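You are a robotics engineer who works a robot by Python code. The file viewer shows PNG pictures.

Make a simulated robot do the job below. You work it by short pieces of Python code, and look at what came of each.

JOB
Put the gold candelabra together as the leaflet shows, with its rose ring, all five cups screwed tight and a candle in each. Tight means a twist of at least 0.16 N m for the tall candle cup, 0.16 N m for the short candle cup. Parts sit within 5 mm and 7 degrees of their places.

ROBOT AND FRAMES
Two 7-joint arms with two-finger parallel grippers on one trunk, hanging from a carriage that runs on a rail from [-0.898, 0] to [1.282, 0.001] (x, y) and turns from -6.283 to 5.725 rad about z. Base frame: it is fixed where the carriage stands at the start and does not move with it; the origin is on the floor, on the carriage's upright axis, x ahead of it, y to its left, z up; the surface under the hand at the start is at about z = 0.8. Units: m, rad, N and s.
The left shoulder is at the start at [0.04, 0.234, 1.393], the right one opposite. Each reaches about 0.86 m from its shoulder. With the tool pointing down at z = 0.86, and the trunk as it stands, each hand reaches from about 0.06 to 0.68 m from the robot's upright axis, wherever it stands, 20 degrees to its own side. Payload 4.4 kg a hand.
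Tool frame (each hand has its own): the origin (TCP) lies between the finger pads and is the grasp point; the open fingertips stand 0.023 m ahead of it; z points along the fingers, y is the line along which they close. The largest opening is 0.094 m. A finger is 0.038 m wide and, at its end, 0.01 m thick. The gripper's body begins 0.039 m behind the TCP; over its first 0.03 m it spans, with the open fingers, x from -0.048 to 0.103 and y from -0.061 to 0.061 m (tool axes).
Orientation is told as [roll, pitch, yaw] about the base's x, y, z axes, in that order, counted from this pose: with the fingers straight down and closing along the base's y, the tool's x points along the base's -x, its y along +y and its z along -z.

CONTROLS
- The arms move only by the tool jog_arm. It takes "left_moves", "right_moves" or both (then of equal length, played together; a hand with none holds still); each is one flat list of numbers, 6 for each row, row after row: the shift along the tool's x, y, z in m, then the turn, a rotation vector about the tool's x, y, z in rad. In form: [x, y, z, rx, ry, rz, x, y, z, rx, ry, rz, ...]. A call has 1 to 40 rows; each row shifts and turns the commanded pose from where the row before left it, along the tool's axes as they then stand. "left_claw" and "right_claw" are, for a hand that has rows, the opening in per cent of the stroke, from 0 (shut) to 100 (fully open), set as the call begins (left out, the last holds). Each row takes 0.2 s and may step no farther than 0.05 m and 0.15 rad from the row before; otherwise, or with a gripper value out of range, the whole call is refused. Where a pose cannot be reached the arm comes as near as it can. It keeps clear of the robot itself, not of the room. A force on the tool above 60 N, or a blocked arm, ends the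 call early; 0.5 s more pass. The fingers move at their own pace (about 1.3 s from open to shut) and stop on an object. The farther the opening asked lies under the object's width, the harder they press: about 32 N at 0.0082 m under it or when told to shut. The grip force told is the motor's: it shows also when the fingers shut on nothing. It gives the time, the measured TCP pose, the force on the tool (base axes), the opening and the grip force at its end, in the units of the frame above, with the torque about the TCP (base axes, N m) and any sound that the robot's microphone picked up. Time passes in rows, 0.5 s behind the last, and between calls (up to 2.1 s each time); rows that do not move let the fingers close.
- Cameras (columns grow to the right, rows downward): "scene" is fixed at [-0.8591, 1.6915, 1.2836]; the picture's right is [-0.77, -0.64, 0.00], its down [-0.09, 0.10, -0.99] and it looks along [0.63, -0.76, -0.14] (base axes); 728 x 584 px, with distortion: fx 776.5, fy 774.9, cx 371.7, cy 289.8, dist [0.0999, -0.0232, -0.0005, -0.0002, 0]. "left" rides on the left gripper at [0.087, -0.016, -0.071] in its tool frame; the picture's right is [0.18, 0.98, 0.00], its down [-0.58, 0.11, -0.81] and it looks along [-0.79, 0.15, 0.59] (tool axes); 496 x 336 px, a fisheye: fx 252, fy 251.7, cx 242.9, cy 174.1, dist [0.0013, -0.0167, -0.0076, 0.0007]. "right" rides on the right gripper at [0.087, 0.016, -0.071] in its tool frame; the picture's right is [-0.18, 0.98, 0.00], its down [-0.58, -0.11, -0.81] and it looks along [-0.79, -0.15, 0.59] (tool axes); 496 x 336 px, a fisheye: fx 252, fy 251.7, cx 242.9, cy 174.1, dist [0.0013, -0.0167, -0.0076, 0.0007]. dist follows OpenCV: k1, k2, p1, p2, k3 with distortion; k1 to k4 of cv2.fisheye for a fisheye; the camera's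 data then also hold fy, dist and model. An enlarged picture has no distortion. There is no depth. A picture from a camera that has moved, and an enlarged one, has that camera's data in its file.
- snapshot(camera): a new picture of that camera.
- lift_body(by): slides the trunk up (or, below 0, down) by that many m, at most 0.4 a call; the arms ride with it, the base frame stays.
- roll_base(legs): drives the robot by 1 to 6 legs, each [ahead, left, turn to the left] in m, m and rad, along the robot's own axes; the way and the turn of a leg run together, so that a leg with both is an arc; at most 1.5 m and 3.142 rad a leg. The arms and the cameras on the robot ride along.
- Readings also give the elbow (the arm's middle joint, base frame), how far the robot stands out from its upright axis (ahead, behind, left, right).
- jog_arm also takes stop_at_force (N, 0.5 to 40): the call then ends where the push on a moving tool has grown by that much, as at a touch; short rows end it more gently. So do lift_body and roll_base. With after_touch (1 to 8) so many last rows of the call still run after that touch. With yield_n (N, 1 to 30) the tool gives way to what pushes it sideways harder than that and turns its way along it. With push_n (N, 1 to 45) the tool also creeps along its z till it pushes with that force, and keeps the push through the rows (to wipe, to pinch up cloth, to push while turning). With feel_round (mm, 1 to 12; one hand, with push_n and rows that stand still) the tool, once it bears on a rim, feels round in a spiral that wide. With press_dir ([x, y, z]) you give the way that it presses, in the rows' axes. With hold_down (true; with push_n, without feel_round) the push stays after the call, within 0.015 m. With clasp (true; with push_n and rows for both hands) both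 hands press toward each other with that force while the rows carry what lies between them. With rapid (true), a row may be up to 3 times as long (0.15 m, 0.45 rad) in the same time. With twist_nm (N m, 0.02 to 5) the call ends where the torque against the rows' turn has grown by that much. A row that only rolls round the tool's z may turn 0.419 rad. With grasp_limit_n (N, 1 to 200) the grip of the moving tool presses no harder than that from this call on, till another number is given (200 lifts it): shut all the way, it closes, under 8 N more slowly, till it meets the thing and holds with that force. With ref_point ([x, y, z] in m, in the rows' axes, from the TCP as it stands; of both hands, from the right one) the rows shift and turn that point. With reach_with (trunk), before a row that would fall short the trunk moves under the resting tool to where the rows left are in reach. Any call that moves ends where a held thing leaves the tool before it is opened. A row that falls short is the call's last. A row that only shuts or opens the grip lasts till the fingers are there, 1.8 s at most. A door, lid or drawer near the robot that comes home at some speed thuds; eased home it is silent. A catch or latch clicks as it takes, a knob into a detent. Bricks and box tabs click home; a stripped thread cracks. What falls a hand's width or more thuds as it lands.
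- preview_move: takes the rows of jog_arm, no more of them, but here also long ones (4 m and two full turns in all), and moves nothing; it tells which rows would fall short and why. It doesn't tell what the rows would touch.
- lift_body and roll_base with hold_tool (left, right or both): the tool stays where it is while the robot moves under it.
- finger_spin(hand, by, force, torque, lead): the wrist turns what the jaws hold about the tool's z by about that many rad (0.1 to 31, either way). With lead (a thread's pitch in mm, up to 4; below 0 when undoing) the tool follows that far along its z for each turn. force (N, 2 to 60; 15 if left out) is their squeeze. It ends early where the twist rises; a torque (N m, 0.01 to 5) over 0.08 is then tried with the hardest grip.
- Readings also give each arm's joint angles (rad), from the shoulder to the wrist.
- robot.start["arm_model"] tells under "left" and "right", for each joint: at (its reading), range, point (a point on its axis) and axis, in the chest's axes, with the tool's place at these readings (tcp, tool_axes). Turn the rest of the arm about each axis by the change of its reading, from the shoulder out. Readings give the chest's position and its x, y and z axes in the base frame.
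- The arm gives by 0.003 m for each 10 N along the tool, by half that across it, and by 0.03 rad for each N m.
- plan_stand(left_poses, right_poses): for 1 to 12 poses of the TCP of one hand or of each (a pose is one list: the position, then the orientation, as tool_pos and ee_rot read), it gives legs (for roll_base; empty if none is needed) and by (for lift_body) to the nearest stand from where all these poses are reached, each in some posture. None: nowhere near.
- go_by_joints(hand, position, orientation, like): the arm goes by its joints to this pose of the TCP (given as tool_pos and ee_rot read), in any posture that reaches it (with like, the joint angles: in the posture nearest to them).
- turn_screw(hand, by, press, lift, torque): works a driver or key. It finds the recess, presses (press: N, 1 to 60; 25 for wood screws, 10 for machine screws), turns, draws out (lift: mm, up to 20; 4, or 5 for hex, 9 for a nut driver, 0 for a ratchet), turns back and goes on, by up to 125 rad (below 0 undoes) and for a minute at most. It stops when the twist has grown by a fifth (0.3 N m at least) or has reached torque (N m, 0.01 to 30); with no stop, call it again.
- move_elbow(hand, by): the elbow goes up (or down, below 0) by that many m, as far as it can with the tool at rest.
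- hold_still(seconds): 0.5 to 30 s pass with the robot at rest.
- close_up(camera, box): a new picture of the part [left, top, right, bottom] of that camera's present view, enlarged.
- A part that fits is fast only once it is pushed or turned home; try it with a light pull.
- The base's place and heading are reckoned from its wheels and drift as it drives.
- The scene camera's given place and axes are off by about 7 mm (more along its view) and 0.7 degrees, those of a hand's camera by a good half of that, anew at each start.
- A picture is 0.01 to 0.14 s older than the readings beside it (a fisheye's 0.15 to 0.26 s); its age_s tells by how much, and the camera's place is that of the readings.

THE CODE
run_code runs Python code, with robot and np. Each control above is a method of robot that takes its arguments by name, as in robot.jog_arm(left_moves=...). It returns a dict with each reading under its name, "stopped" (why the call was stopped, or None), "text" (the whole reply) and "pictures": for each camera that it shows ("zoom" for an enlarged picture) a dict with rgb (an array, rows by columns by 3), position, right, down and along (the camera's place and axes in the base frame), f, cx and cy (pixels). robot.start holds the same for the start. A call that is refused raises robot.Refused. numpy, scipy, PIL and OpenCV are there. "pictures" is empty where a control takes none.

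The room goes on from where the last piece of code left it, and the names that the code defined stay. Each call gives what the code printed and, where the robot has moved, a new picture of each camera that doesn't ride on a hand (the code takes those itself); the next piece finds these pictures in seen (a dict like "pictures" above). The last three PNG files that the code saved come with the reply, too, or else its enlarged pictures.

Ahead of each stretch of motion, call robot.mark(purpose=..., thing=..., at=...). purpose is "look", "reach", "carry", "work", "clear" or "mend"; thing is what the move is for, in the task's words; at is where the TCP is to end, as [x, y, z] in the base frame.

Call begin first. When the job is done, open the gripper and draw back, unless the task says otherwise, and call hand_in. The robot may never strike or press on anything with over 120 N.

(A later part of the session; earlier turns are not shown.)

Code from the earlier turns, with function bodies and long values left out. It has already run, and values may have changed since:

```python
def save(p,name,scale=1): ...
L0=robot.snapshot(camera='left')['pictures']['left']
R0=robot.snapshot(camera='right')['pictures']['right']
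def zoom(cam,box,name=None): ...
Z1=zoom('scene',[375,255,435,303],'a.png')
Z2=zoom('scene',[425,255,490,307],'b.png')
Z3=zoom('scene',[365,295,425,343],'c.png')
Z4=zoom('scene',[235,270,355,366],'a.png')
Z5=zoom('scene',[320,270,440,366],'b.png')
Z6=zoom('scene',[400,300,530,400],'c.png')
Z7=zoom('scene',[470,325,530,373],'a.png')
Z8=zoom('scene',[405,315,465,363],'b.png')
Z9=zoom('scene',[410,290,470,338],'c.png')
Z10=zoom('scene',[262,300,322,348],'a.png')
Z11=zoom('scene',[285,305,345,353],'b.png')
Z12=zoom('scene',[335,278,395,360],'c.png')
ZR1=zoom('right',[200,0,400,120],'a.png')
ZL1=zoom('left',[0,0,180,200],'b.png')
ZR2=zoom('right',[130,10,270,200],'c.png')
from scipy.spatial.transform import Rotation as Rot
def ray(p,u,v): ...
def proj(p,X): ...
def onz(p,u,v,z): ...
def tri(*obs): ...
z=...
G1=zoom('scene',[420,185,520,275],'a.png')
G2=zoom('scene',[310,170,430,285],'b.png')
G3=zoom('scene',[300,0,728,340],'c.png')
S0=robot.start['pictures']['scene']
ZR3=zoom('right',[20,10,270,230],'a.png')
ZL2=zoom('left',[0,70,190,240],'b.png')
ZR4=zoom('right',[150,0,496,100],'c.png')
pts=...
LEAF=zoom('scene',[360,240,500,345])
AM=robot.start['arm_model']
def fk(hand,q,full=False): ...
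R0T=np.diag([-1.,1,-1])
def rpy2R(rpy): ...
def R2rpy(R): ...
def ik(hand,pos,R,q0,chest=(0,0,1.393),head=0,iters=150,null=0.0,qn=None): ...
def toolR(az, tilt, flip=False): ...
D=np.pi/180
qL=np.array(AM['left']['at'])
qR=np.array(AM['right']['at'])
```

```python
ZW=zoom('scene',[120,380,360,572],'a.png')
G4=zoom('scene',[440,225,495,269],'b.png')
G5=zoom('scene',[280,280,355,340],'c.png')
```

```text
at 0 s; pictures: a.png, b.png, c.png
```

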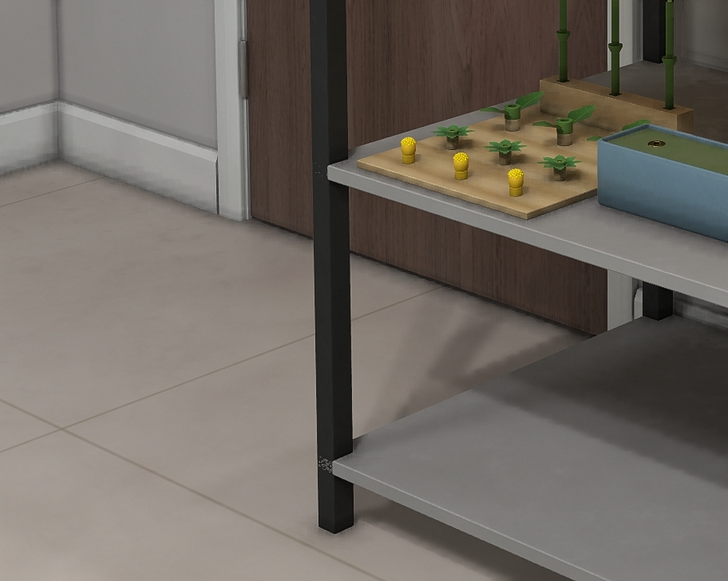

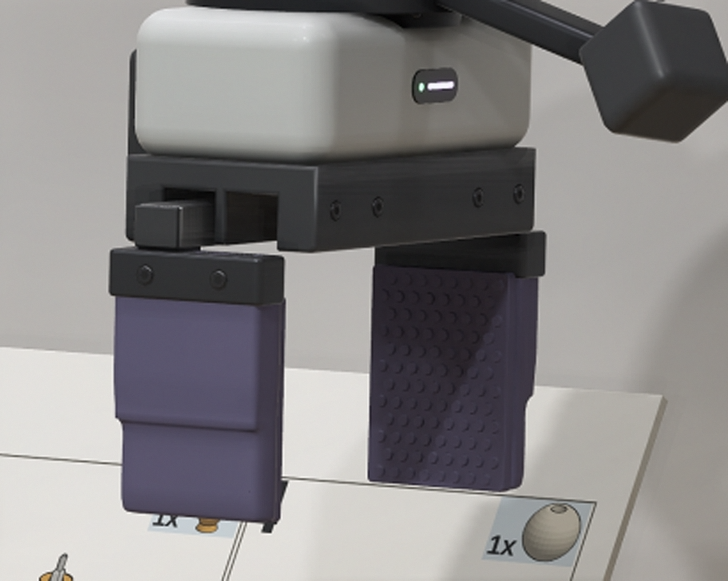

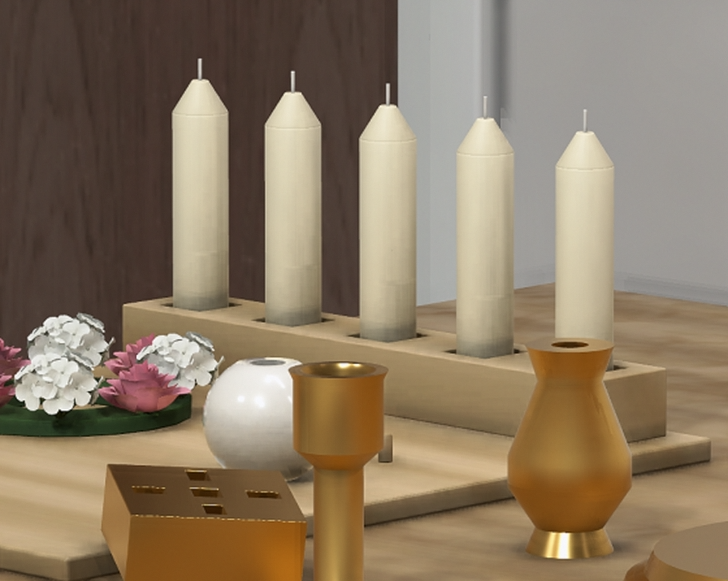

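```python
from scipy.optimize import least_squares
from scipy.sparse import lil_matrix
STAND=0; POSEID={'left':0,'right':0,'scene':0}
def tag(p,cam):
    p['cam']=cam; p['stand']=STAND if cam!='scene' else -1
    p['pose']=(cam,)+tuple(np.round(p['position'],5))+tuple(np.round(p['along'],4))
    return p
for p in (Z1,Z2,Z3,Z4,Z5,Z6,Z7,Z8,Z9,Z10,Z11,Z12,G1,G2,G3,G4,G5,ZW,LEAF,S0): tag(p,'scene')
for p in (L0,ZL1,ZL2): tag(p,'left')
for p in (R0,ZR1,ZR2,ZR3,ZR4): tag(p,'right')
def zoom(cam,box,name=None,scale=1):
    zz=tag(robot.close_up(camera=cam,box=[float(b) for b in box])['pictures']['zoom'],cam)
    if name: save(zz,name,scale)
    return zz
def snap(cam,name=None,scale=2):
    zz=tag(robot.snapshot(camera=cam)['pictures'][cam],cam)
    if name: save(zz,name,scale)
    return zz
CAL={'scene':np.zeros(6),'left':np.zeros(6),'right':np.zeros(6)}
PN={}; SD={}
def camR(p):
    R=np.stack([p['right'],p['down'],p['along']],1); U,_,V=np.linalg.svd(R); return U@V
def corr(p,cal=None,pn=None,sd=None):
    # picture with corrected pose (world = frame of stand 0)
    cal=CAL[p['cam']] if cal is None else cal
    pn=PN.get(p['pose'],np.zeros(6)) if pn is None else pn
    sd=SD.get(p['stand'],np.zeros(3)) if sd is None else sd
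    R=camR(p); t=np.array(p['position'])+R@cal[:3]+pn[:3]
    R=Rot.from_rotvec(pn[3:]).as_matrix()@R@Rot.from_rotvec(cal[3:]).as_matrix()
    if np.any(sd):
        Rz=Rot.from_euler('z',sd[2]).as_matrix(); c=np.array([0.6,-0.1,0]); t=Rz@(t-c)+c+np.r_[sd[:2],0]; R=Rz@R
    q=dict(p); q.update(position=t,right=R[:,0],down=R[:,1],along=R[:,2]); return q
print(proj(G4,np.array([[0.4382+sx*0.019,-0.3251+sy*0.047,1.0771-0.023] for sx in(-1,1) for sy in (-1,1)])))
pts['ftip']=[(G4,497,487)]
def ba0():
    names=[k for k in pts if len(pts[k])>1]
    X0=np.array([tri(*pts[k])[0] for k in names])
    def res(x):
        cal={'scene':x[:6],'left':x[6:12],'right':x[12:18]}; X=x[18:].reshape(-1,3); r=[]
        for k,Xk in zip(names,X):
            for p,u,v in pts[k]:
                r+=list((proj(corr(p,cal[p['cam']]),Xk)-[u,v])/(4 if p['cam']=='scene' else 1.5))
        r+=list((proj(corr(G4,cal['scene']),np.array([[0.4192,-0.3721,1.0541],[0.4572,-0.3721,1.0541]]))-[[500,488],[368,480]]).ravel()/8)
        r+=list(x[:6]/[.004,.004,.008,.007,.007,.007])+list(x[6:18]/([.0023]*3+[.004]*3+[.0023]*3+[.004]*3))
        return np.array(r)
    s=least_squares(res,np.r_[np.zeros(18),X0.ravel()],x_scale=0.003)
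    CAL.update(scene=s.x[:6],left=s.x[6:12],right=s.x[12:18]); print(CAL,s.cost)
    for k,Xk in zip(names,s.x[18:].reshape(-1,3)): print(k,Xk)
pts['rod']=[(Z12,385,40),(ZL2,273,305)]
pts['leafRB']=[(LEAF,536,534),(ZR2,281,77)]
pts['leafLB']=[(LEAF,16,454),(ZL2,240,277)]
pts['leafRT']=[(LEAF,677,94),(ZR3,198,453)]
pts['trayc']=[(Z5,412,537),(ZL2,454,38)]
ba0()
for n,(p,u,v,zz) in dict(base=(Z12,383,455,.8),vase=(Z12,178,415,.8),tall=(Z11,362,475,.8),hub=(Z11,195,415,.8),ring=(Z10,298,280,.808),ball=(Z10,550,350,.808),door1=(ZW,250,219,0),door2=(ZW,600,335,0),skirt=(ZW,100,175,0),leg=(ZW,334,532,0),rackc=(G5,630,442,.808),trayc2=(Z4,314,409,.808),trayc3=(Z4,716,335,.808)).items():
    print(n,onz(corr(p),u,v,zz))
```

```text
[[514.2486 438.6546]
 [295.2859 468.7275]
 [377.4998 428.9689]
 [156.6163 458.4428]]
{'scene': array([-0.0001, -0.0005, -0.0045,  0.0037,  0.0018, -0.0072]), 'left': array([-0.0014, -0.0018, -0.0002,  0.0012,  0.0012, -0.0019]), 'right': array([ 0.0043,  0.0033,  0.0024, -0.0029,  0.0014,  0.0051])} 10.98748547584735
studA [ 0.5714 -0.2708  0.8527]
studB [ 0.4749 -0.2032  0.8534]
blk1 [ 0.4481 -0.1929  0.8416]
blk2 [ 0.4499 -0.2589  0.8419]
cup0 [ 0.5051 -0.0282  0.8407]
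cup1 [ 0.389  -0.0407  0.8503]
cup2 [ 0.3748 -0.1821  0.8497]
dish2 [ 0.3615 -0.1102  0.8269]
rod [ 0.6643 -0.1349  0.9871]
leafRB [ 0.4658 -0.3746  0.8027]
leafLB [ 0.8925 -0.3838  0.8004]
leafRT [ 0.4652 -0.5247  1.0646]
trayc [0.4588 0.0247 0.8075]
base [ 0.6717 -0.1443  0.8   ]
vase [ 0.8014 -0.1526  0.8   ]
tall [ 0.7736 -0.0118  0.8   ]
hub [ 0.8609 -0.0394  0.8   ]
ring [ 1.0751 -0.1838  0.808 ]
ball [ 0.9427 -0.1525  0.808 ]
door1 [ 2.0901 -0.6052  0.    ]
door2 [ 1.3362 -0.6202  0.    ]
skirt [ 2.4561 -0.5795  0.    ]
leg [1.1631 0.007  0.    ]
rackc [ 0.8897 -0.2833  0.808 ]
trayc2 [ 0.8857 -0.001   0.808 ]
trayc3 [ 0.8724 -0.3075  0.808 ]
at 0 s; pictures: none, as the robot has not moved
```

```python
def onplane(p,u,v,n,c):
    o,d=ray(p,u,v); n=np.array(n,float); return o+d*(c-n@o)/(n@d)
g=corr(G3)
print('back face',onplane(g,445,357,[1,0,0],-0.09),onplane(g,533,352,[1,0,0],-0.09),onplane(g,445,137,[1,0,0],-0.09))
print('side face',onplane(g,320,352,[0,1,0],0.14),onplane(g,324,147,[0,1,0],0.14))
g=corr(G4); T=np.array([0.4382,-0.3251,1.0771])
for nm,(u,v,n,c) in dict(railNear=(314,250,[0,1,0],T[1]+.05),railNear2=(127,238,[0,1,0],T[1]+.05),railfar=(535,230,[1,0,0],T[0]-0.024),railN=(314,250,[1,0,0],T[0]-0.024),fingA=(124,511,[0,1,0],T[1]+.057),fingB=(272,522,[0,1,0],T[1]+.057),step=(260,430,[0,1,0],T[1]+.057),cam_low=(675,140,[0,1,0],T[1]+.016),cam_l=(582,45,[0,1,0],T[1]+.016),bodytop=(140,12,[0,1,0],T[1]+.045)).items():
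    print(nm,onplane(g,u,v,n,c)-T)
g=corr(G1)
for nm,(u,v) in dict(wtop=(340,38),wl=(255,115),wr=(424,115),wc=(350,115),ringl=(262,245),ringr=(410,245)).items(): print(nm,onplane(g,u,v,g['along'],g['along']@T)-T)
print(robot.plan_stand(left_poses=[[1.11,-0.29,0.9,0,0,0],[0.57,-0.14,1.1,0,0,0],[0.668,-0.138,1.16,0,0,0]]))
```

```text
back face [-0.09    0.1258  1.2365] [-0.09   -0.1486  1.2385] [-0.09    0.1488  1.5046]
side face [0.0843 0.14   1.239 ] [0.0865 0.14   1.5063]
railNear [-0.0291  0.05    0.0391]
railNear2 [0.0219 0.05   0.0392]
railfar [-0.024  -0.0532  0.0382]
railN [-0.024   0.042   0.0384]
fingA [ 0.0165  0.057  -0.0232]
fingB [-0.024  0.057 -0.023]
step [-0.0202  0.057  -0.0021]
cam_low [-0.1027  0.016   0.066 ]
cam_l [-0.0777  0.016   0.0864]
bodytop [0.023 0.045 0.091]
wtop [ 0.0133 -0.0228  0.1964]
wl [0.0413 0.0065 0.1597]
wr [-0.0208 -0.0448  0.1603]
wc [ 0.0064 -0.0223  0.1601]
ringl [0.0331 0.0104 0.0983]
ringr [-0.0212 -0.0346  0.0988]
{'stopped': None, 'text': 'legs: [[0.4502, 0.0002, 0.0], [0.0, 0.0, -1.047]]\nby: -0.3', 'legs': [[0.4502, 0.0002, 0.0], [0.0, 0.0, -1.047]], 'by': -0.3, 'pictures': {}}
at 0 s; pictures: scene
```

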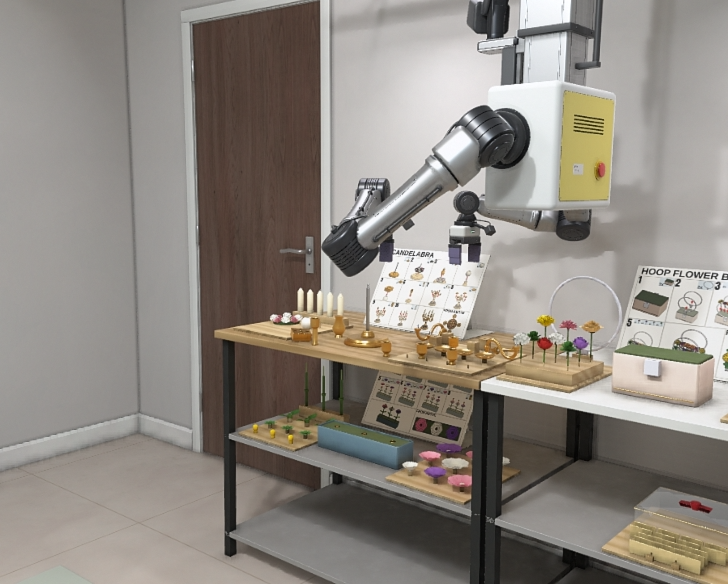

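```python
def segbox(a,b,lo,hi):
    t=np.linspace(0,1,12)[:,None]; P=a+(b-a)*t
    return np.linalg.norm(np.maximum(np.maximum(lo-P,P-hi),0),axis=1).min()
def feas(hand,tcp,zt,X0,h,zc):
    s=1 if hand=='left' else -1
    Rc=Rot.from_euler('z',h).as_matrix(); c=np.array([X0,0,zc])
    W=Rc.T@(np.array(tcp)-0.162*zt-c); zl=Rc.T@zt; S=np.array([.04,s*.2344,0]); d=np.linalg.norm(W-S); L1,L2=.378,.322
    if d>0.685 or d<0.25: return 0
    n=(W-S)/d; a=(L1**2-L2**2+d*d)/(2*d); r=np.sqrt(L1**2-a*a)
    e1=np.cross(n,[0,s,0.01]); e1/=np.linalg.norm(e1); e2=np.cross(n,e1); ok=0
    lo=np.array([-.09,-.14,-.157]); hi=np.array([.09,.14,.6])
    if segbox(W,W+0.1*zl,lo,hi)<0.075: return 0
    for ph in np.arange(0,6.283,0.1):
        E=S+a*n+r*(np.cos(ph)*e1+np.sin(ph)*e2); u=(E-S)/L1; f=(W-E)/L2
        q2=np.arcsin(s*u[1]); q1=np.arctan2(u[0],-u[2])
        if q2<-0.3 or q1<-1.05 or q1>2: continue
        fp=f-u*(f@u); fp/=np.linalg.norm(fp); ref=np.array([np.cos(q1),0,np.sin(q1)])
        if fp@ref<-0.5: continue
        if np.arccos(f@zl)>1.9: continue
        Ew=Rc@E+c
        if Ew[1]<-0.48 or (Ew[2]<1.1 and Ew[1]<0.1): continue
        if segbox(E,W,lo,hi)<0.06: continue
        ok+=1
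    return ok
C0=np.array([0.668,-0.138]); dn=np.array([0,0,-1.])
circ=[C0+0.1*np.array([np.cos(a),np.sin(a)]) for a in np.arange(0,6.28,np.pi/4)]
tz=toolR(-60*D,60*D)[:,2]
Lt=[((1.11,-.29,.89),dn),((.91,-.29,.89),dn),((1.06,-.16,.83),tz),((.8,-.15,.85),tz),((*C0,1.03),tz),((*C0,.85),tz),((.86,-.04,.82),dn),((.774,-.012,.86),dn),((*C0,1.06),dn),((*C0,1.14),dn)]+[((*c,1.09),dn) for c in circ]
Rt=[((.22,-.28,.82),dn),((.25,-.14,.83),dn),((.29,-.04,.84),dn),((.5,-.03,.83),dn),((.56,-.31,.83),dn),((.37,-.18,.84),dn)]+[((*c,1.03),dn) for c in circ]
for zc in (1.393,1.34):
  for h in (0,-20,-35,-50,-65):
    for X0 in (0.15,0.25,0.35,0.42,0.5):
        l=[feas('left',t,zt,X0,h*D,zc) for t,zt in Lt]; r=[feas('right',t,zt,X0,h*D,zc) for t,zt in Rt]
        print(zc,h,X0,' '.join('%2d'%v for v in l),' | ',' '.join('%2d'%v for v in r))
```

```text
1.393 0 0.15  0  0  0  0 20 19  0  0 14 14  0 17 15 13 14  0  0  0  |  15  6  0  6  4  7 24 23 16 13 12  9 14 26
1.393 0 0.25  0  0  0  0 21 19  0 19 16 13 14 14 12 11 12  0  0  0  |  15 13  5  3  0  6 14 14 12 11 10  2  3 13
1.393 0 0.35  0  0  0 19 20 20 16 20 13 12 14 11 11 10  7  0  0  0  |   2 11  9  0  1 20 12 11 10  8  8  1  1  3
1.393 0 0.42  0  0  0 19 21 21 18 20 10  9 12 11 10  9  0  0  0  0  |   1  9  7  2  5 15 10 10  9  7  0  0  0  1
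1.393 0 0.5  0  0  0 20 21 21 20 21  4  0 10 10  9  0  0  0  0  0  |   2  8  8  6 15 11  9  8  6  0  0  0  0  1
1.393 -20 0.15  0  0  0  0 21 23  0 32 15 12 23 15 11 11 11 14 18 20  |   3  1  0  6  9  5  0  0 14 15 13 14 22 20
1.393 -20 0.25  0  0  0 22 22 23  0 22 12 10 14 12 11 10 10 12 14 15  |  18  8  4  3  2  4 19 17 14 11 10  7 14 17
1.393 -20 0.35  0  0  0 23 21 22 22 22 11 10 11 10  9  9 10 12 13 13  |  19 17  9  0  1  9 13 13 11 10  8  1  3 13
1.393 -20 0.42  0  0  0 22 22 21 22 23 10 11 11 10  8  8  9  9 12 12  |  10 12  9  1  1 20 11 11  9  7  6  0  1  4
1.393 -20 0.5  0  0 21 21 21 21 22 22 10 10 10  9  7  0  0  0  5 11  |   5 10  9  6  5 14  9  9  6  0  0  0  0  1
1.393 -35 0.15  0  0  0 30 22 23  0 33 13 10 14 12 10  9 10 12 14 15  |   3  1  0  0 12  4  0  0  0  0 15 18 14  0
1.393 -35 0.25  0  0  0 23 23 24 32 23 11  9 12 10  9  9  9 10 12 13  |   8  4  3  2  8  3  0  0  0 12 11 13 15 16
1.393 -35 0.35  0  0  0 24 22 22 22 23 10  9 10 10  8  7  9 11 11 11  |  21 19 10  0  3  3 15 13 11 10  9  4  7 14
1.393 -35 0.42  0 22 29 23 22 22 23 24  9  9 10  8  7  7  9 10 11 11  |  24 17 10  1  2 23 12 11 10  8  7  3  3 12
1.393 -35 0.5  0 12 22 23 21 21 23 22  8 10  9  8  0  0  0  7 11 11  |  18 12 10  5  3 23 10 10  7  0  0  2  1  4
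1.393 -50 0.15  0  0  0 28 22 24 32 30 12  9 14 12  9  9  9 11 12 12  |   5  0  0  0  0  4  0  0  0  0  0  0  0  0
1.393 -50 0.25  0  0  0 23 23 26 28 23 10  8 11 10  9  9  9 10 11 11  |   7  1  2  0  8  2  0  0  0  0 12 14 11  0
1.393 -50 0.35  0 21 26 25 23 23 23 24 10  8  9  8  0  0  8  9 10 10  |  15 17  9  0  6  2  0  0  0  7  9 11 13 14
1.393 -50 0.42  0 12 26 24 21 22 23 24  9  8  9  8  0  0  7 10 10 10  |  21 23 12  0  5  7 11  0  5  8  8  5 11 13
1.393 -50 0.5 42 11 25 23 19 21 24 23  7  8  9  0  0  0  0 10 10 10  |  24 19 12  5  4 23 11  8  0  0  0  3  4 10
1.393 -65 0.15  0  0  0 26 23 27 26 28 12  9 23 20 17  9  9  9 10 23  |   4  1  0  0  0  4  0  0  0  0  0  0  0  0
1.393 -65 0.25  0 40  0 26 24 26 26 28 11  7 11 11 10  0  9  9 10 10  |   5  0  3  0  0  3  0  0  0  0  0  0  0  0
1.393 -65 0.35  0 25 23 26 22 24 27 25 10  0  9  0  0  0  0  8  9 10  |   9  8  8  0  6  2  0  0  0  0  9 11  8  0
1.393 -65 0.42 42 12 24 25 21 19 24 24  8  0  8  0  0  0  6  9  9  9  |  13 23 14  0  5  2  0  0  0  0  8 10 12  0
1.393 -65 0.5 28 11 25 24 16 17 25 23  7  0  0  0  0  0  0  8  9  8  |  17 25 16  4  6 13  5  0  0  0  6  8 11 11
1.34 0 0.15  0  0  0  0 21 19  0  0 14 14  0 17 13 12 13  0  0  0  |   4  0  0  4  0  2 16 16 13 11 10  4 11 14
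1.34 0 0.25  0  0  0 18 20 20  0 19 14 12 14 13 11 11 12  0  0  0  |   6  8  2  1  0  0 12 12 11  9  9  0  1 10
1.34 0 0.35  0  0  0 19 21 21 18 20 12 12 13 12 11 11  6  0  0  0  |   0  5  3  0  0  9 10 10  9  7  6  0  0  1
1.34 0 0.42  0  0  0 20 21 21 19 21  8  9 13 11 10  8  0  0  0  0  |   0  5  3  0  0  7  9  9  8  6  0  0  0  0
1.34 0 0.5  0  0 16 20  0 20 20 21  0  0 10 11 10  0  0  0  0  0  |   0  4  4  4  7  4  8  8  6  0  0  0  0  0
1.34 -20 0.15  0  0  0 21 21 23  0 22 13 11 16 12 10 10 10 13 14 19  |   0  0  0  4  7  2  9  0 14 13 11 12 15 20
1.34 -20 0.25  0  0  0 22 22 23 21 21 11 10 12 11 10  9 10 12 13 13  |   7  3  1  1  0  0 15 14 12 10  9  3  7 13
1.34 -20 0.35  0  0  0 23 21 22 22 22 10 11 10 10  9  9 11 12 12 12  |  10  7  4  0  0  0 11 11 10  9  8  0  0  8
1.34 -20 0.42  0  0 21 22 21 21 22 23 11 10 10 10  8 10  9  8 12 12  |   2  6  3  0  0 11 10 11 10  8  6  0  0  1
1.34 -20 0.5  0 10 22 21  0 21 22 22 11 11 10  9  9  0  0  0  0 11  |   0  7  4  3  0  9  9  9  8  0  0  0  0  0
1.34 -35 0.15  0  0  0 23 21 23 29 23 11  9 12 10  9  8  9 11 12 12  |   0  0  0  1  7  2  0  0  0  0 13 14 15  0
1.34 -35 0.25  0  0  0 23 23 24 22 22 10  9 10  9  8  8  9 10 11 11  |   1  0  0  1  3  1  0  0  0 11 11 11 12 17
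1.34 -35 0.35  0 16 24 23 21 22 22 22  9  9  9  9  8  8  9 11 11 10  |  15 11  4  0  0  0 13 11  9  9  9  2  3 12
1.34 -35 0.42  0 10 22 23 21 22 23 23  9 10  9  8  0  8 11 11 11 10  |  18  9  4  0  0  2 12 11  9  8  7  0  1 11
1.34 -35 0.5  0  8 22 23  0 21 23 22  9 11  9  8  0  0  0  7 12 10  |   8  8  5  3  0 18 10  9  0  0  0  0  0  2
1.34 -50 0.15  0  0  0 24 21 24 26 27 10  7 10  9  7  8  8  9 11 10  |   0  0  0  0  3  2  0  0  0  0  0  0  0  0
1.34 -50 0.25  0 41  0 23 22 24 25 22  9  7  9  8  8  7  8  9 10  9  |   2  0  0  0  5  0  0  0  0  0 10 13 12  0
1.34 -50 0.35  0 10 25 24 22 23 22 23  8  8  8  7  0  0  8 10 10  9  |   8  4  5  0  4  0  0  0  0  6 10 11 11 13
1.34 -50 0.42  0  9 24 24 20 22 23 24  8  8  8  0  0  0  9 10 10  9  |  15 19  5  0  1  0  9  0  0  7  8  2  6 12
1.34 -50 0.5 24  8 23 23  0 20 24 22  8 10  8  0  0  0  0 12 10 10  |  19 10  6  1  1  5 11  5  0  0  0  1  2 10
1.34 -65 0.15  0  0  0 23 23 25 24 25 10  6 20 18 16  7  7  8  9 20  |   2  0  0  0  0  1  0  0  0  0  0  0  0  0
1.34 -65 0.25  0 23 13 24 23 25 24 25  8  6  9  9  0  0  0  8  8  8  |   3  1  2  0  5  1  0  0  0  0  0  0  0  0
1.34 -65 0.35  0 14 23 26  0 21 24 24  0  0  7  0  0  0  0  8  8  7  |   5  3  6  0  4  0  0  0  0  0  7 11  8  0
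1.34 -65 0.42 26  9 23 24  0 19 24 24  0  0  0  0  0  0  0  9  8  8  |   8  6  5  1  3  1  0  0  0  0  9 10 11  0
1.34 -65 0.5 19  8 24 19  0 17 24 23  0  0  0  0  0  0  0 10  9  8  |  12 24  9  4  4  4  0  0  0  0  0  7 10 11
at 0 s; pictures: none, as the robot has not moved
```

```python
from scipy.spatial.transform import Slerp
ST=dict(robot.start)
def upd(r):
    for k,v in r.items():
        if k!='pictures': ST[k]=v
    return r
def meas(hand): return np.array(ST[hand+'_tool_pos'],float),rpy2R(ST[hand+'_ee_rot'])
def dense(p0,R0,wps,blend=0.04):
    # wps: list of (pos,R or None); corners are rounded; the turn is spread over the way
    P=[np.array(p0,float)]+[np.array(w[0],float) for w in wps]
    Rs=[R0]+[w[1] for w in wps]
    if Rs[-1] is None: Rs[-1]=[r for r in Rs if r is not None][-1]
    L=[np.linalg.norm(P[i+1]-P[i]) for i in range(len(P)-1)]
    key=[i for i,r in enumerate(Rs) if r is not None]
    for a,b in zip(key[:-1],key[1:]):
        cum=np.r_[0,np.cumsum(np.array(L[a:b])+1e-6)]; sl=Slerp([0,1],Rot.from_matrix([Rs[a],Rs[b]]))
        for j in range(a+1,b): Rs[j]=sl(cum[j-a]/cum[-1]).as_matrix()
    n=len(P)-1; s=np.linspace(0,n,200*n+1); out=np.stack([np.interp(s,np.arange(n+1),np.array(P)[:,k]) for k in range(3)],1)
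    for i in range(1,n):
        if min(L[i-1],L[i])<1e-5: continue
        b=min(blend,0.5*L[i-1],0.5*L[i]); a=b/L[i-1]; c=b/L[i]
        m=(s>=i-a)&(s<=i+c); t=np.interp(s[m],[i-a,i,i+c],[0,.5,1])[:,None]
        A=P[i]+(P[i-1]-P[i])*a; B=P[i]+(P[i+1]-P[i])*c
        out[m]=(1-t)**2*A+2*t*(1-t)*P[i]+t*t*B
    return out,Slerp(np.arange(n+1),Rot.from_matrix(Rs))(s)
def plan(p0,R0,wps,v=0.04,w=0.13,blend=0.04,n=None):
    P,Rr=dense(p0,R0,wps,blend)
    dl=np.linalg.norm(np.diff(P,axis=0),axis=1); da=(Rr[:-1].inv()*Rr[1:]).magnitude()
    c=np.r_[0,np.cumsum(np.maximum(dl/v,da/w)+1e-9)]
    def prof(n):
        k=np.arange(n)+0.5; vel=np.minimum(1,np.minimum(k,n-k)/2.0); return vel
    if n is None:
        n=1
        while c[-1]/prof(n).sum()*prof(n).max()>1: n+=1
    u=np.r_[0,np.cumsum(prof(n))]; u=u/u[-1]*c[-1]
    idx=np.interp(u,c,np.arange(len(c)))
    Pp=np.stack([np.interp(idx,np.arange(len(c)),P[:,k]) for k in range(3)],1)
    Rp=Slerp(np.arange(len(c)),Rr)(np.clip(idx,0,len(c)-1)).as_matrix()
    rows=[]
    for i in range(n):
        rows.append(np.r_[Rp[i].T@(Pp[i+1]-Pp[i]),Rot.from_matrix(Rp[i].T@Rp[i+1]).as_rotvec()])
    return np.array(rows),Pp,Rp
def fl(rows): return [float(x) for x in np.ravel(rows)]
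def sim(hand,Pp,Rp,q0=None,show=4):
    q=np.array(ST[hand+'_joint angles'] if q0 is None else q0); ch=ST['chest position']; hd=ST['robot x, y, heading'][2]
    for i,(p,R) in enumerate(zip(Pp,Rp)):
        q,e,P=ik(hand,p,R,q,chest=ch,head=hd,iters=40)
        if i%show==0 or i==len(Pp)-1: print(i,p,np.round(q,2),round(e,4),'elbow',np.round(P[3],3))
    return q
pl,Rl=meas('left'); pr,Rr_=meas('right')
rowsR,Pp,Rp=plan(pr,Rr_,[((0.24,-0.25,1.03),toolR(40*D,30*D,True))])
sim('right',Pp,Rp)
print(robot.preview_move(right_moves=fl(rowsR)))
rowsL,Pp,Rp=plan(pl,Rl,[((0.50,0.19,1.05),toolR(-25*D,50*D))])
sim('left',Pp,Rp)
print(robot.preview_move(left_moves=fl(rowsL)))
```

```text
0 [ 0.4388 -0.325   1.0766] [ 0.49  0.9  -0.61  1.98  1.02 -1.78  0.71] 0.0 elbow [ 0.178 -0.515  1.187]
4 [ 0.3536 -0.2929  1.0566] [ 0.19  1.06 -0.6   2.31  0.87 -1.45  0.62] 0.0 elbow [ 0.102 -0.552  1.205]
8 [ 0.2471 -0.2527  1.0317] [-0.22  1.23 -0.66  2.51  0.4  -0.95  0.53] 0.006 elbow [ 0.031 -0.579  1.248]
9 [ 0.24 -0.25  1.03] [-0.25  1.23 -0.67  2.51  0.36 -0.91  0.52] 0.0079 elbow [ 0.027 -0.58   1.25 ]
{'stopped': None, 'text': 'right hand would fall short: row 8, 9 (row 8: joint 4 at its end (1 is at the shoulder); short by 0.023 m and 0.087 rad; the last pose is in reach with the trunk moved by 0.05 m; with reach_with the robot looks for a place from which the rows are in reach)', 'right hand would fall short': 'row 8, 9 (row 8: joint 4 at its end (1 is at the shoulder); short by 0.023 m and 0.087 rad; the last pose is in reach with the trunk moved by 0.05 m; with reach_with the robot looks for a place from which the rows are in reach)', 'pictures': {}}
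0 [0.4329 0.1261 1.1093] [ 0.72  0.49 -0.89  2.03  0.95 -2.01  1.14] 0.0 elbow [0.283 0.39  1.151]
4 [0.4421 0.1348 1.1012] [ 0.62  0.5  -0.74  2.01  0.97 -1.91  1.36] 0.0 elbow [0.257 0.396 1.131]
8 [0.4542 0.1464 1.0904] [ 0.47  0.49 -0.55  2.01  0.96 -1.77  1.65] 0.0 elbow [0.219 0.397 1.104]
12 [0.4665 0.1581 1.0796] [ 0.32  0.44 -0.37  2.02  0.89 -1.61  1.95] 0.0 elbow [0.177 0.385 1.077]
16 [0.4787 0.1697 1.0689] [ 0.18  0.35 -0.22  2.03  0.76 -1.47  2.25] 0.0 elbow [0.137 0.356 1.051]
20 [0.4909 0.1813 1.0581] [ 0.09  0.19 -0.09  2.05  0.56 -1.34  2.55] 0.0 elbow [0.104 0.304 1.029]
24 [0.5  0.19 1.05] [ 0.04  0.04 -0.01  2.04  0.37 -1.27  2.78] 0.0 elbow [0.089 0.251 1.021]
{'stopped': None, 'text': 'every row is in reach', 'every row is in reach': '', 'pictures': {}}
at 0 s; pictures: scene
```

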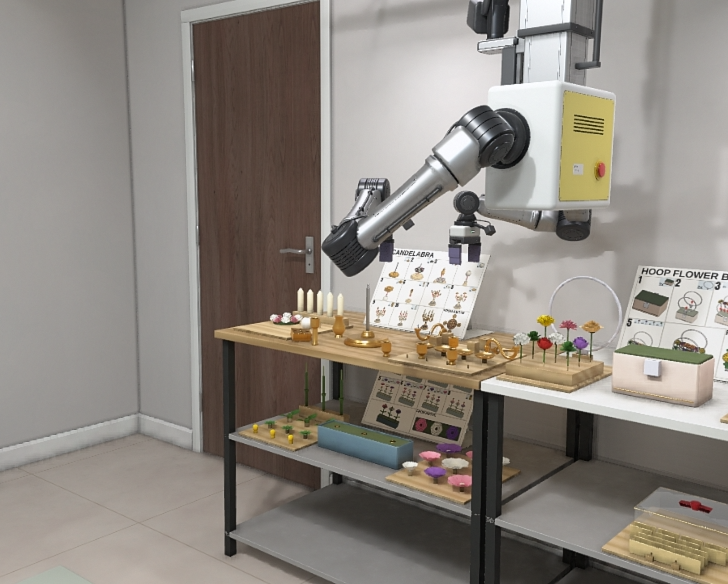

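```python
def allik(hand,pos,R,chest=(0,0,1.393),head=0,n=40,seed=0):
    rg=np.array(AM[hand]['range']); rs=np.random.RandomState(seed); out=[]
    for i in range(n):
        q0=rg.mean(1)+(rs.rand(7)-.5)*(rg[:,1]-rg[:,0])*0.8
        q,e,P=ik(hand,pos,R,q0,chest,head,iters=60)
        if e<1e-3: out.append((q,P))
    return out
Rpark=toolR(60*D,35*D,True)
for q,P in sorted(allik('right',(0.18,-0.25,1.03),Rpark),key=lambda a:a[0][1]): print(np.round(q,2),np.round(P[3],3),np.round(P[5],3))
g=corr(S0)
print('hoop top for y',[onplane(g,585,277,[0,1,0],y) for y in (-.3,-.4,-.5)], 'hoop foot',onz(g,583,352,.8))
print('flowers',onz(g,540,385,.8),onplane(g,545,315,[0,1,0],-.15))
print('leaflet2',onplane(g,638,266,[0,1,0],-.52))
```

```text
hoop top for y [array([ 0.0352, -0.3   ,  1.0438]), array([ 0.0801, -0.4   ,  1.0317]), array([ 0.1251, -0.5   ,  1.0196])] hoop foot [ 0.1041 -0.4617  0.8   ]
flowers [ 0.0145 -0.0218  0.8   ] [ 0.0725 -0.15    0.9532]
leaflet2 [-0.0227 -0.52    1.0613]
at 0 s; pictures: none, as the robot has not moved
```

```python
Rpark=toolR(60*D,35*D,True)
for q,P in sorted(allik('right',(0.22,-0.26,1.01),Rpark),key=lambda a:a[0][1]): print(np.round(q,2),np.round(P[3],3),np.round(P[5],3))
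```

```text
[ 1.26 -0.4   2.41  2.44  2.39  1.87 -0.23] [ 0.369 -0.108  1.263] [ 0.173 -0.34   1.143]
[ 1.26 -0.4   2.41  2.44 -0.75 -1.87  2.91] [ 0.37  -0.108  1.264] [ 0.174 -0.34   1.143]
[ 1.27 -0.39  2.42  2.44 -0.75 -1.86  2.9 ] [ 0.37  -0.109  1.265] [ 0.174 -0.34   1.143]
[ 1.27 -0.39  2.42  2.44  2.39  1.86 -0.24] [ 0.371 -0.11   1.265] [ 0.173 -0.34   1.143]
[-0.37 -0.29  0.62  2.44 -2.48  1.98  1.69] [-0.07  -0.145  1.045] [ 0.174 -0.34   1.143]
[-0.38 -0.29  0.62  2.44  0.66 -1.98 -1.45] [-0.07  -0.145  1.045] [ 0.173 -0.34   1.143]
[-0.38 -0.29  0.62  2.44  0.67 -1.98 -1.45] [-0.071 -0.146  1.045] [ 0.173 -0.34   1.143]
[ 1.36 -0.28  2.53  2.44 -0.81 -1.75  2.78] [ 0.392 -0.148  1.292] [ 0.174 -0.34   1.143]
[ 1.39 -0.24  2.56  2.44  2.31  1.71 -0.4 ] [ 0.397 -0.162  1.301] [ 0.173 -0.34   1.143]
[-0.49 -0.1   0.48  2.44  0.78 -1.82 -1.26] [-0.112 -0.211  1.05 ] [ 0.173 -0.34   1.143]
[-0.6   0.15  0.33  2.44  0.87 -1.6  -1.05] [-0.143 -0.299  1.071] [ 0.173 -0.34   1.143]
[-0.6   0.16  0.32  2.44  0.87 -1.59 -1.04] [-0.144 -0.304  1.073] [ 0.173 -0.34   1.143]
[-0.6   0.16  0.32  2.44  0.87 -1.58 -1.04] [-0.144 -0.304  1.073] [ 0.173 -0.34   1.143]
[-0.63  0.24  0.28  2.44  0.89 -1.51 -0.98] [-0.148 -0.333  1.083] [ 0.173 -0.34   1.143]
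[-0.71  0.62  0.1   2.44  0.91 -1.18 -0.71] [-0.133 -0.453  1.142] [ 0.173 -0.34   1.143]
[-0.71  0.67  0.07  2.44  0.91 -1.13 -0.67] [-0.127 -0.469  1.151] [ 0.173 -0.34   1.143]
[-0.71  0.91 -0.06  2.44 -2.28  0.92  2.67] [-0.088 -0.528  1.197] [ 0.174 -0.34   1.143]
[ 1.39  1.32 -2.56  2.44 -0.08 -0.48  0.9 ] [ 0.141 -0.593  1.348] [ 0.174 -0.341  1.143]
[-0.3   1.36 -0.71  2.44 -2.63  0.57 -3.  ] [ 0.033 -0.596  1.291] [ 0.174 -0.34   1.143]
[-0.3   1.36 -0.71  2.44 -2.63  0.57 -3.  ] [ 0.033 -0.596  1.291] [ 0.174 -0.34   1.143]
[ 0.01  1.4  -1.05  2.44 -2.74  0.53 -2.86] [ 0.056 -0.599  1.304] [ 0.174 -0.34   1.143]
[ 0.09  1.41 -1.14  2.44 -2.76  0.53 -2.83] [ 0.061 -0.6    1.307] [ 0.174 -0.34   1.143]
[ 0.12  1.41 -1.17  2.44  0.37 -0.53  0.32] [ 0.062 -0.6    1.308] [ 0.174 -0.341  1.143]
[ 0.3   1.42 -1.37  2.44  0.32 -0.51  0.39] [ 0.072 -0.6    1.313] [ 0.174 -0.341  1.143]
[ 0.32  1.42 -1.39  2.44  0.32 -0.51  0.39] [ 0.072 -0.6    1.314] [ 0.174 -0.341  1.143]
[ 0.62  1.42 -1.71  2.44  0.24 -0.5   0.49] [ 0.086 -0.6    1.321] [ 0.174 -0.341  1.143]
[ 2.85  1.78  2.42  2.44  0.5  -0.57  0.15] [ 0.034 -0.596  1.292] [ 0.173 -0.34   1.143]
[ 2.75  1.81  2.54  2.44  0.55 -0.59  0.08] [ 0.023 -0.594  1.285] [ 0.173 -0.34   1.143]
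[ 2.75  1.81  2.54  2.44  0.55 -0.59  0.08] [ 0.023 -0.594  1.285] [ 0.173 -0.34   1.143]
[ 2.74  1.81  2.55  2.44  0.55 -0.59  0.07] [ 0.022 -0.594  1.284] [ 0.173 -0.34   1.143]
at 0 s; pictures: none, as the robot has not moved
```

```python
qpark,e,P=ik('right',(0.22,-0.26,1.01),Rpark,[-0.67,0.40,0.2,2.44,0.9,-1.37,-0.86]); print(qpark,e,P[3])
for t in np.linspace(0,1,9):
    p,R,P,A=fk('right',qR+(qpark-qR)*t,True); c=np.array([0.45,0,1.393]); print(round(t,2),'tcp',p+c,'elbow',P[3]+c,'wrist',P[5]+c,'cam',p+c+R@[0.09,0.016,-0.08])
```

```text
[-0.6684  0.4012  0.202   2.4399  0.9095 -1.3677 -0.8639] 3.877581623044895e-08 [-0.1481 -0.3864  1.1054]
0.0 tcp [ 0.8879 -0.3253  1.0774] elbow [ 0.628  -0.5167  1.187 ] wrist [ 0.8878 -0.3252  1.2394] cam [ 0.7979 -0.3093  1.1574]
0.12 tcp [ 0.8654 -0.2945  1.0562] elbow [ 0.6036 -0.5026  1.1556] wrist [ 0.8634 -0.3138  1.217 ] cam [ 0.7731 -0.3065  1.1342]
0.25 tcp [ 0.8407 -0.2697  1.0398] elbow [ 0.5724 -0.4878  1.128 ] wrist [ 0.8363 -0.3074  1.1972] cam [ 0.7491 -0.3062  1.1107]
0.38 tcp [ 0.8146 -0.2515  1.0276] elbow [ 0.5353 -0.4723  1.1057] wrist [ 0.8066 -0.3057  1.1801] cam [ 0.7256 -0.3079  1.0879]
0.5 tcp [ 0.7878 -0.2402  1.0191] elbow [ 0.4931 -0.4562  1.0897] wrist [ 0.7745 -0.308   1.1656] cam [ 0.7018 -0.3115  1.0667]
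0.62 tcp [ 0.7603 -0.2359  1.0133] elbow [ 0.4472 -0.4396  1.0811] wrist [ 0.74   -0.3135  1.154 ] cam [ 0.6774 -0.3174  1.0485]
0.75 tcp [ 0.7317 -0.2382  1.0099] elbow [ 0.399  -0.4224  1.0806] wrist [ 0.7031 -0.3214  1.1459] cam [ 0.6519 -0.3264  1.0344]
0.88 tcp [ 0.7018 -0.2465  1.0087] elbow [ 0.35   -0.4047  1.0887] wrist [ 0.6641 -0.3307  1.1418] cam [ 0.625  -0.3391  1.0258]
1.0 tcp [ 0.67 -0.26  1.01] elbow [ 0.3019 -0.3864  1.1054] wrist [ 0.6235 -0.3404  1.1427] cam [ 0.5963 -0.3556  1.0239]
at 0 s; pictures: none, as the robot has not moved
```

```python
robot.mark(purpose='reach',thing='rose ring',at=[0.70,0.125,1.11])
r=upd(robot.roll_base(legs=[[0.27,0,0]])); print(r['text'])
STAND=1
L1=snap('left','l.png'); R1=snap('right','r.png')
print(L1['position'],R1['position'])
```

```text
time: 2.2
left_tool_pos: [0.7023, 0.1258, 1.1095]
left_ee_rot: [0.002, -0.001, 0.001]
left_ft_force: [0.6, -1.2, 0.2]
left_torque: [0.04, -0.01, 0.01]
left_gripper_width: 0.0941
left_gripper_force: 0.0
left_joint angles: [0.724, 0.489, -0.887, 2.033, 0.949, -2.011, 1.14]
left_elbow: [0.5502, 0.3886, 1.1491]
right_tool_pos: [0.7095, -0.3247, 1.0771]
right_ee_rot: [0.0, 0.0, 0.002]
right_ft_force: [-0.5, 0.1, -0.5]
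right_torque: [-0.01, 0.01, 0.0]
right_gripper_width: 0.0942
right_gripper_force: 0.1
right_joint angles: [0.487, 0.901, -0.611, 1.988, 1.025, -1.782, 0.717]
right_elbow: [0.4522, -0.5167, 1.1868]
trunk travel left (down, up): [-0.53, 0.24]
robot x, y, heading: [0.2673, 0.0001, -0.002]
stands out: [0.493, 0.094, 0.468, 0.601]
chest position: [0.2711, 0.0006, 1.3926]
chest axes: [[1.0, 0.0019, 0.0003], [-0.0019, 1.0, 0.0], [-0.0003, 0.0, 1.0]]
[0.6154 0.1098 1.1803] [ 0.6229 -0.3077  1.1473]
at 2 s; pictures: scene, l.png, r.png
```

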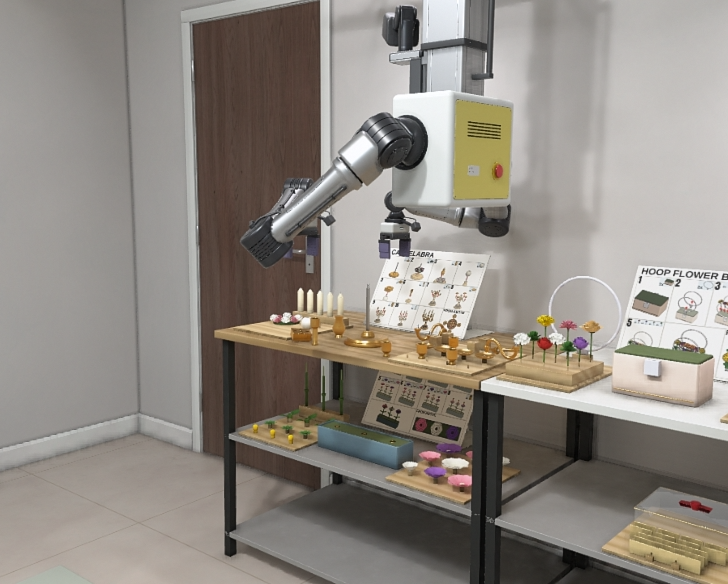

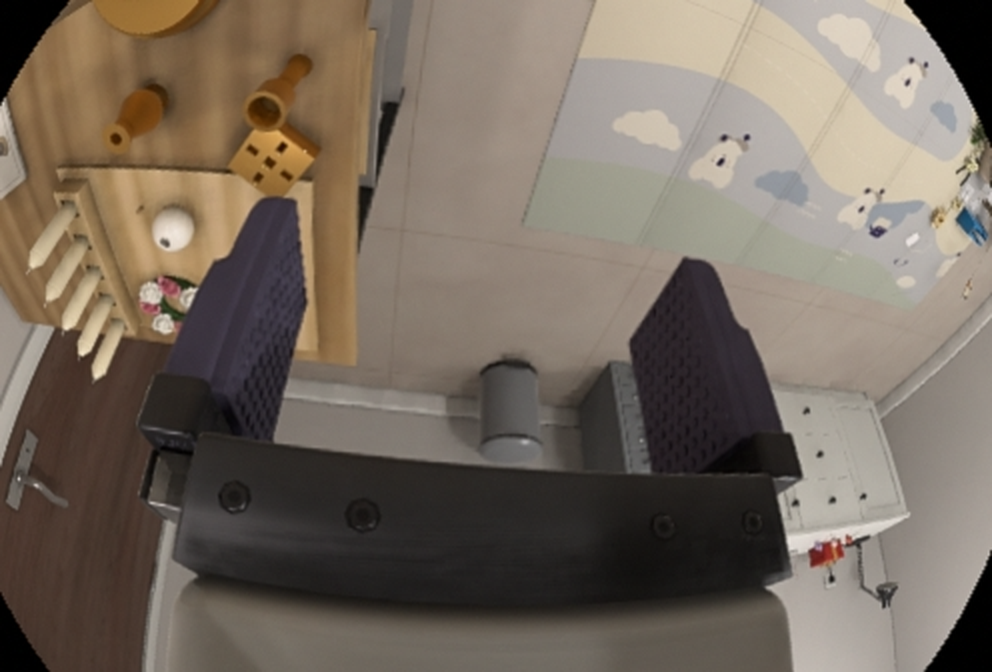

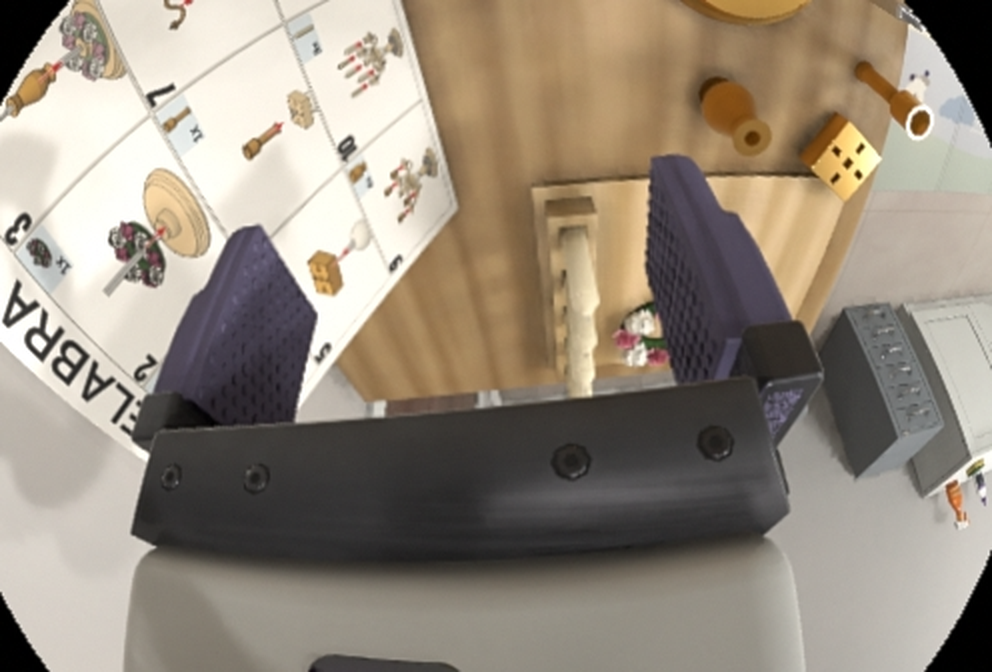

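```python
L1a=zoom('left',[40,20,165,130],'a.png',1.6)
L1b=zoom('left',[10,85,120,195],'b.png',1.6)
R1a=zoom('right',[340,0,470,100],'c.png',1.6)
R1b=zoom('right',[255,80,355,200])
L1c=zoom('left',[20,0,140,40]); R1c=zoom('right',[320,0,470,30])
```

```text
at 2 s; pictures: a.png, b.png, c.png
```

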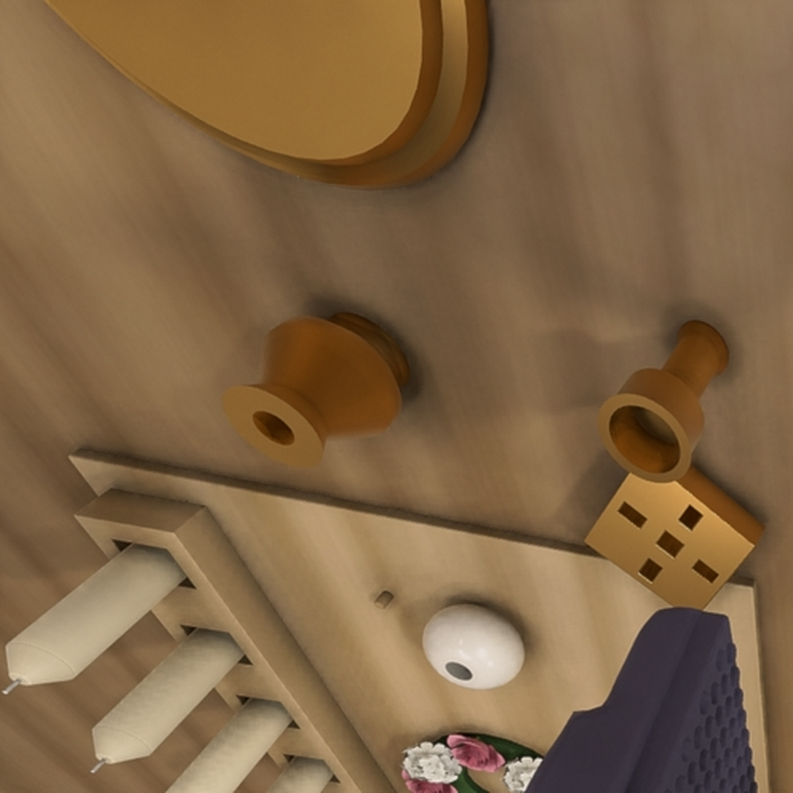

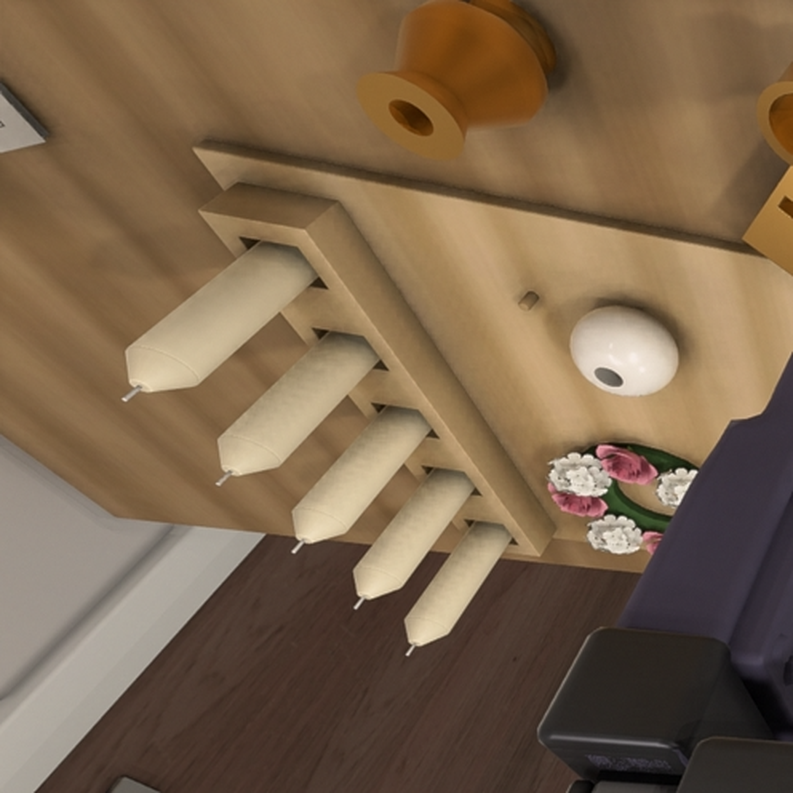

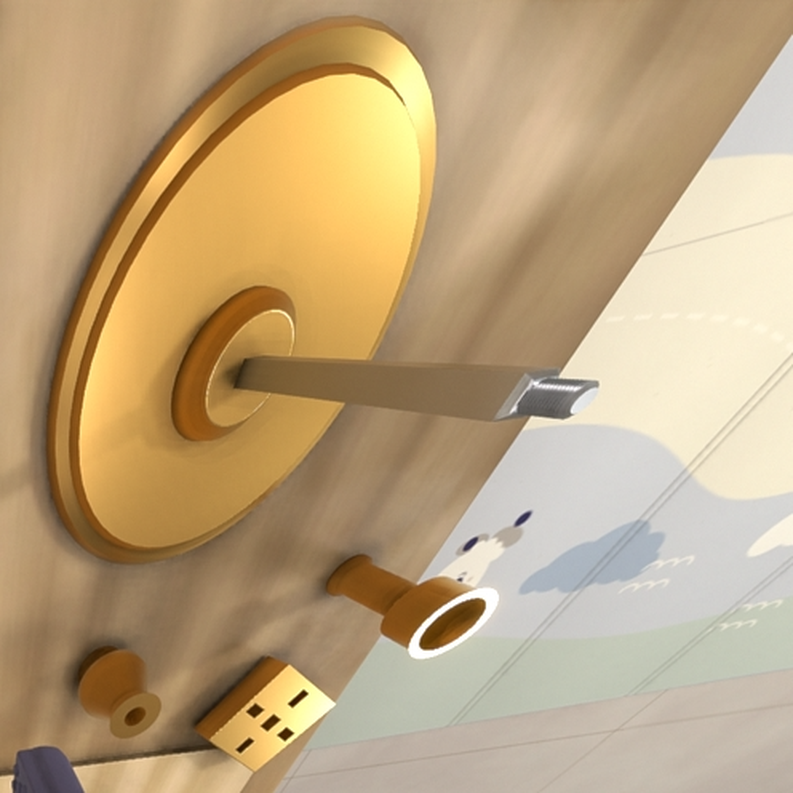

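```python
save(L1c,'a.png',1.6); save(R1c,'b.png',1.6)
R1d=zoom('right',[0,0,140,160],'c.png',1.6)
```

```text
at 2 s; pictures: a.png, b.png, c.png
```

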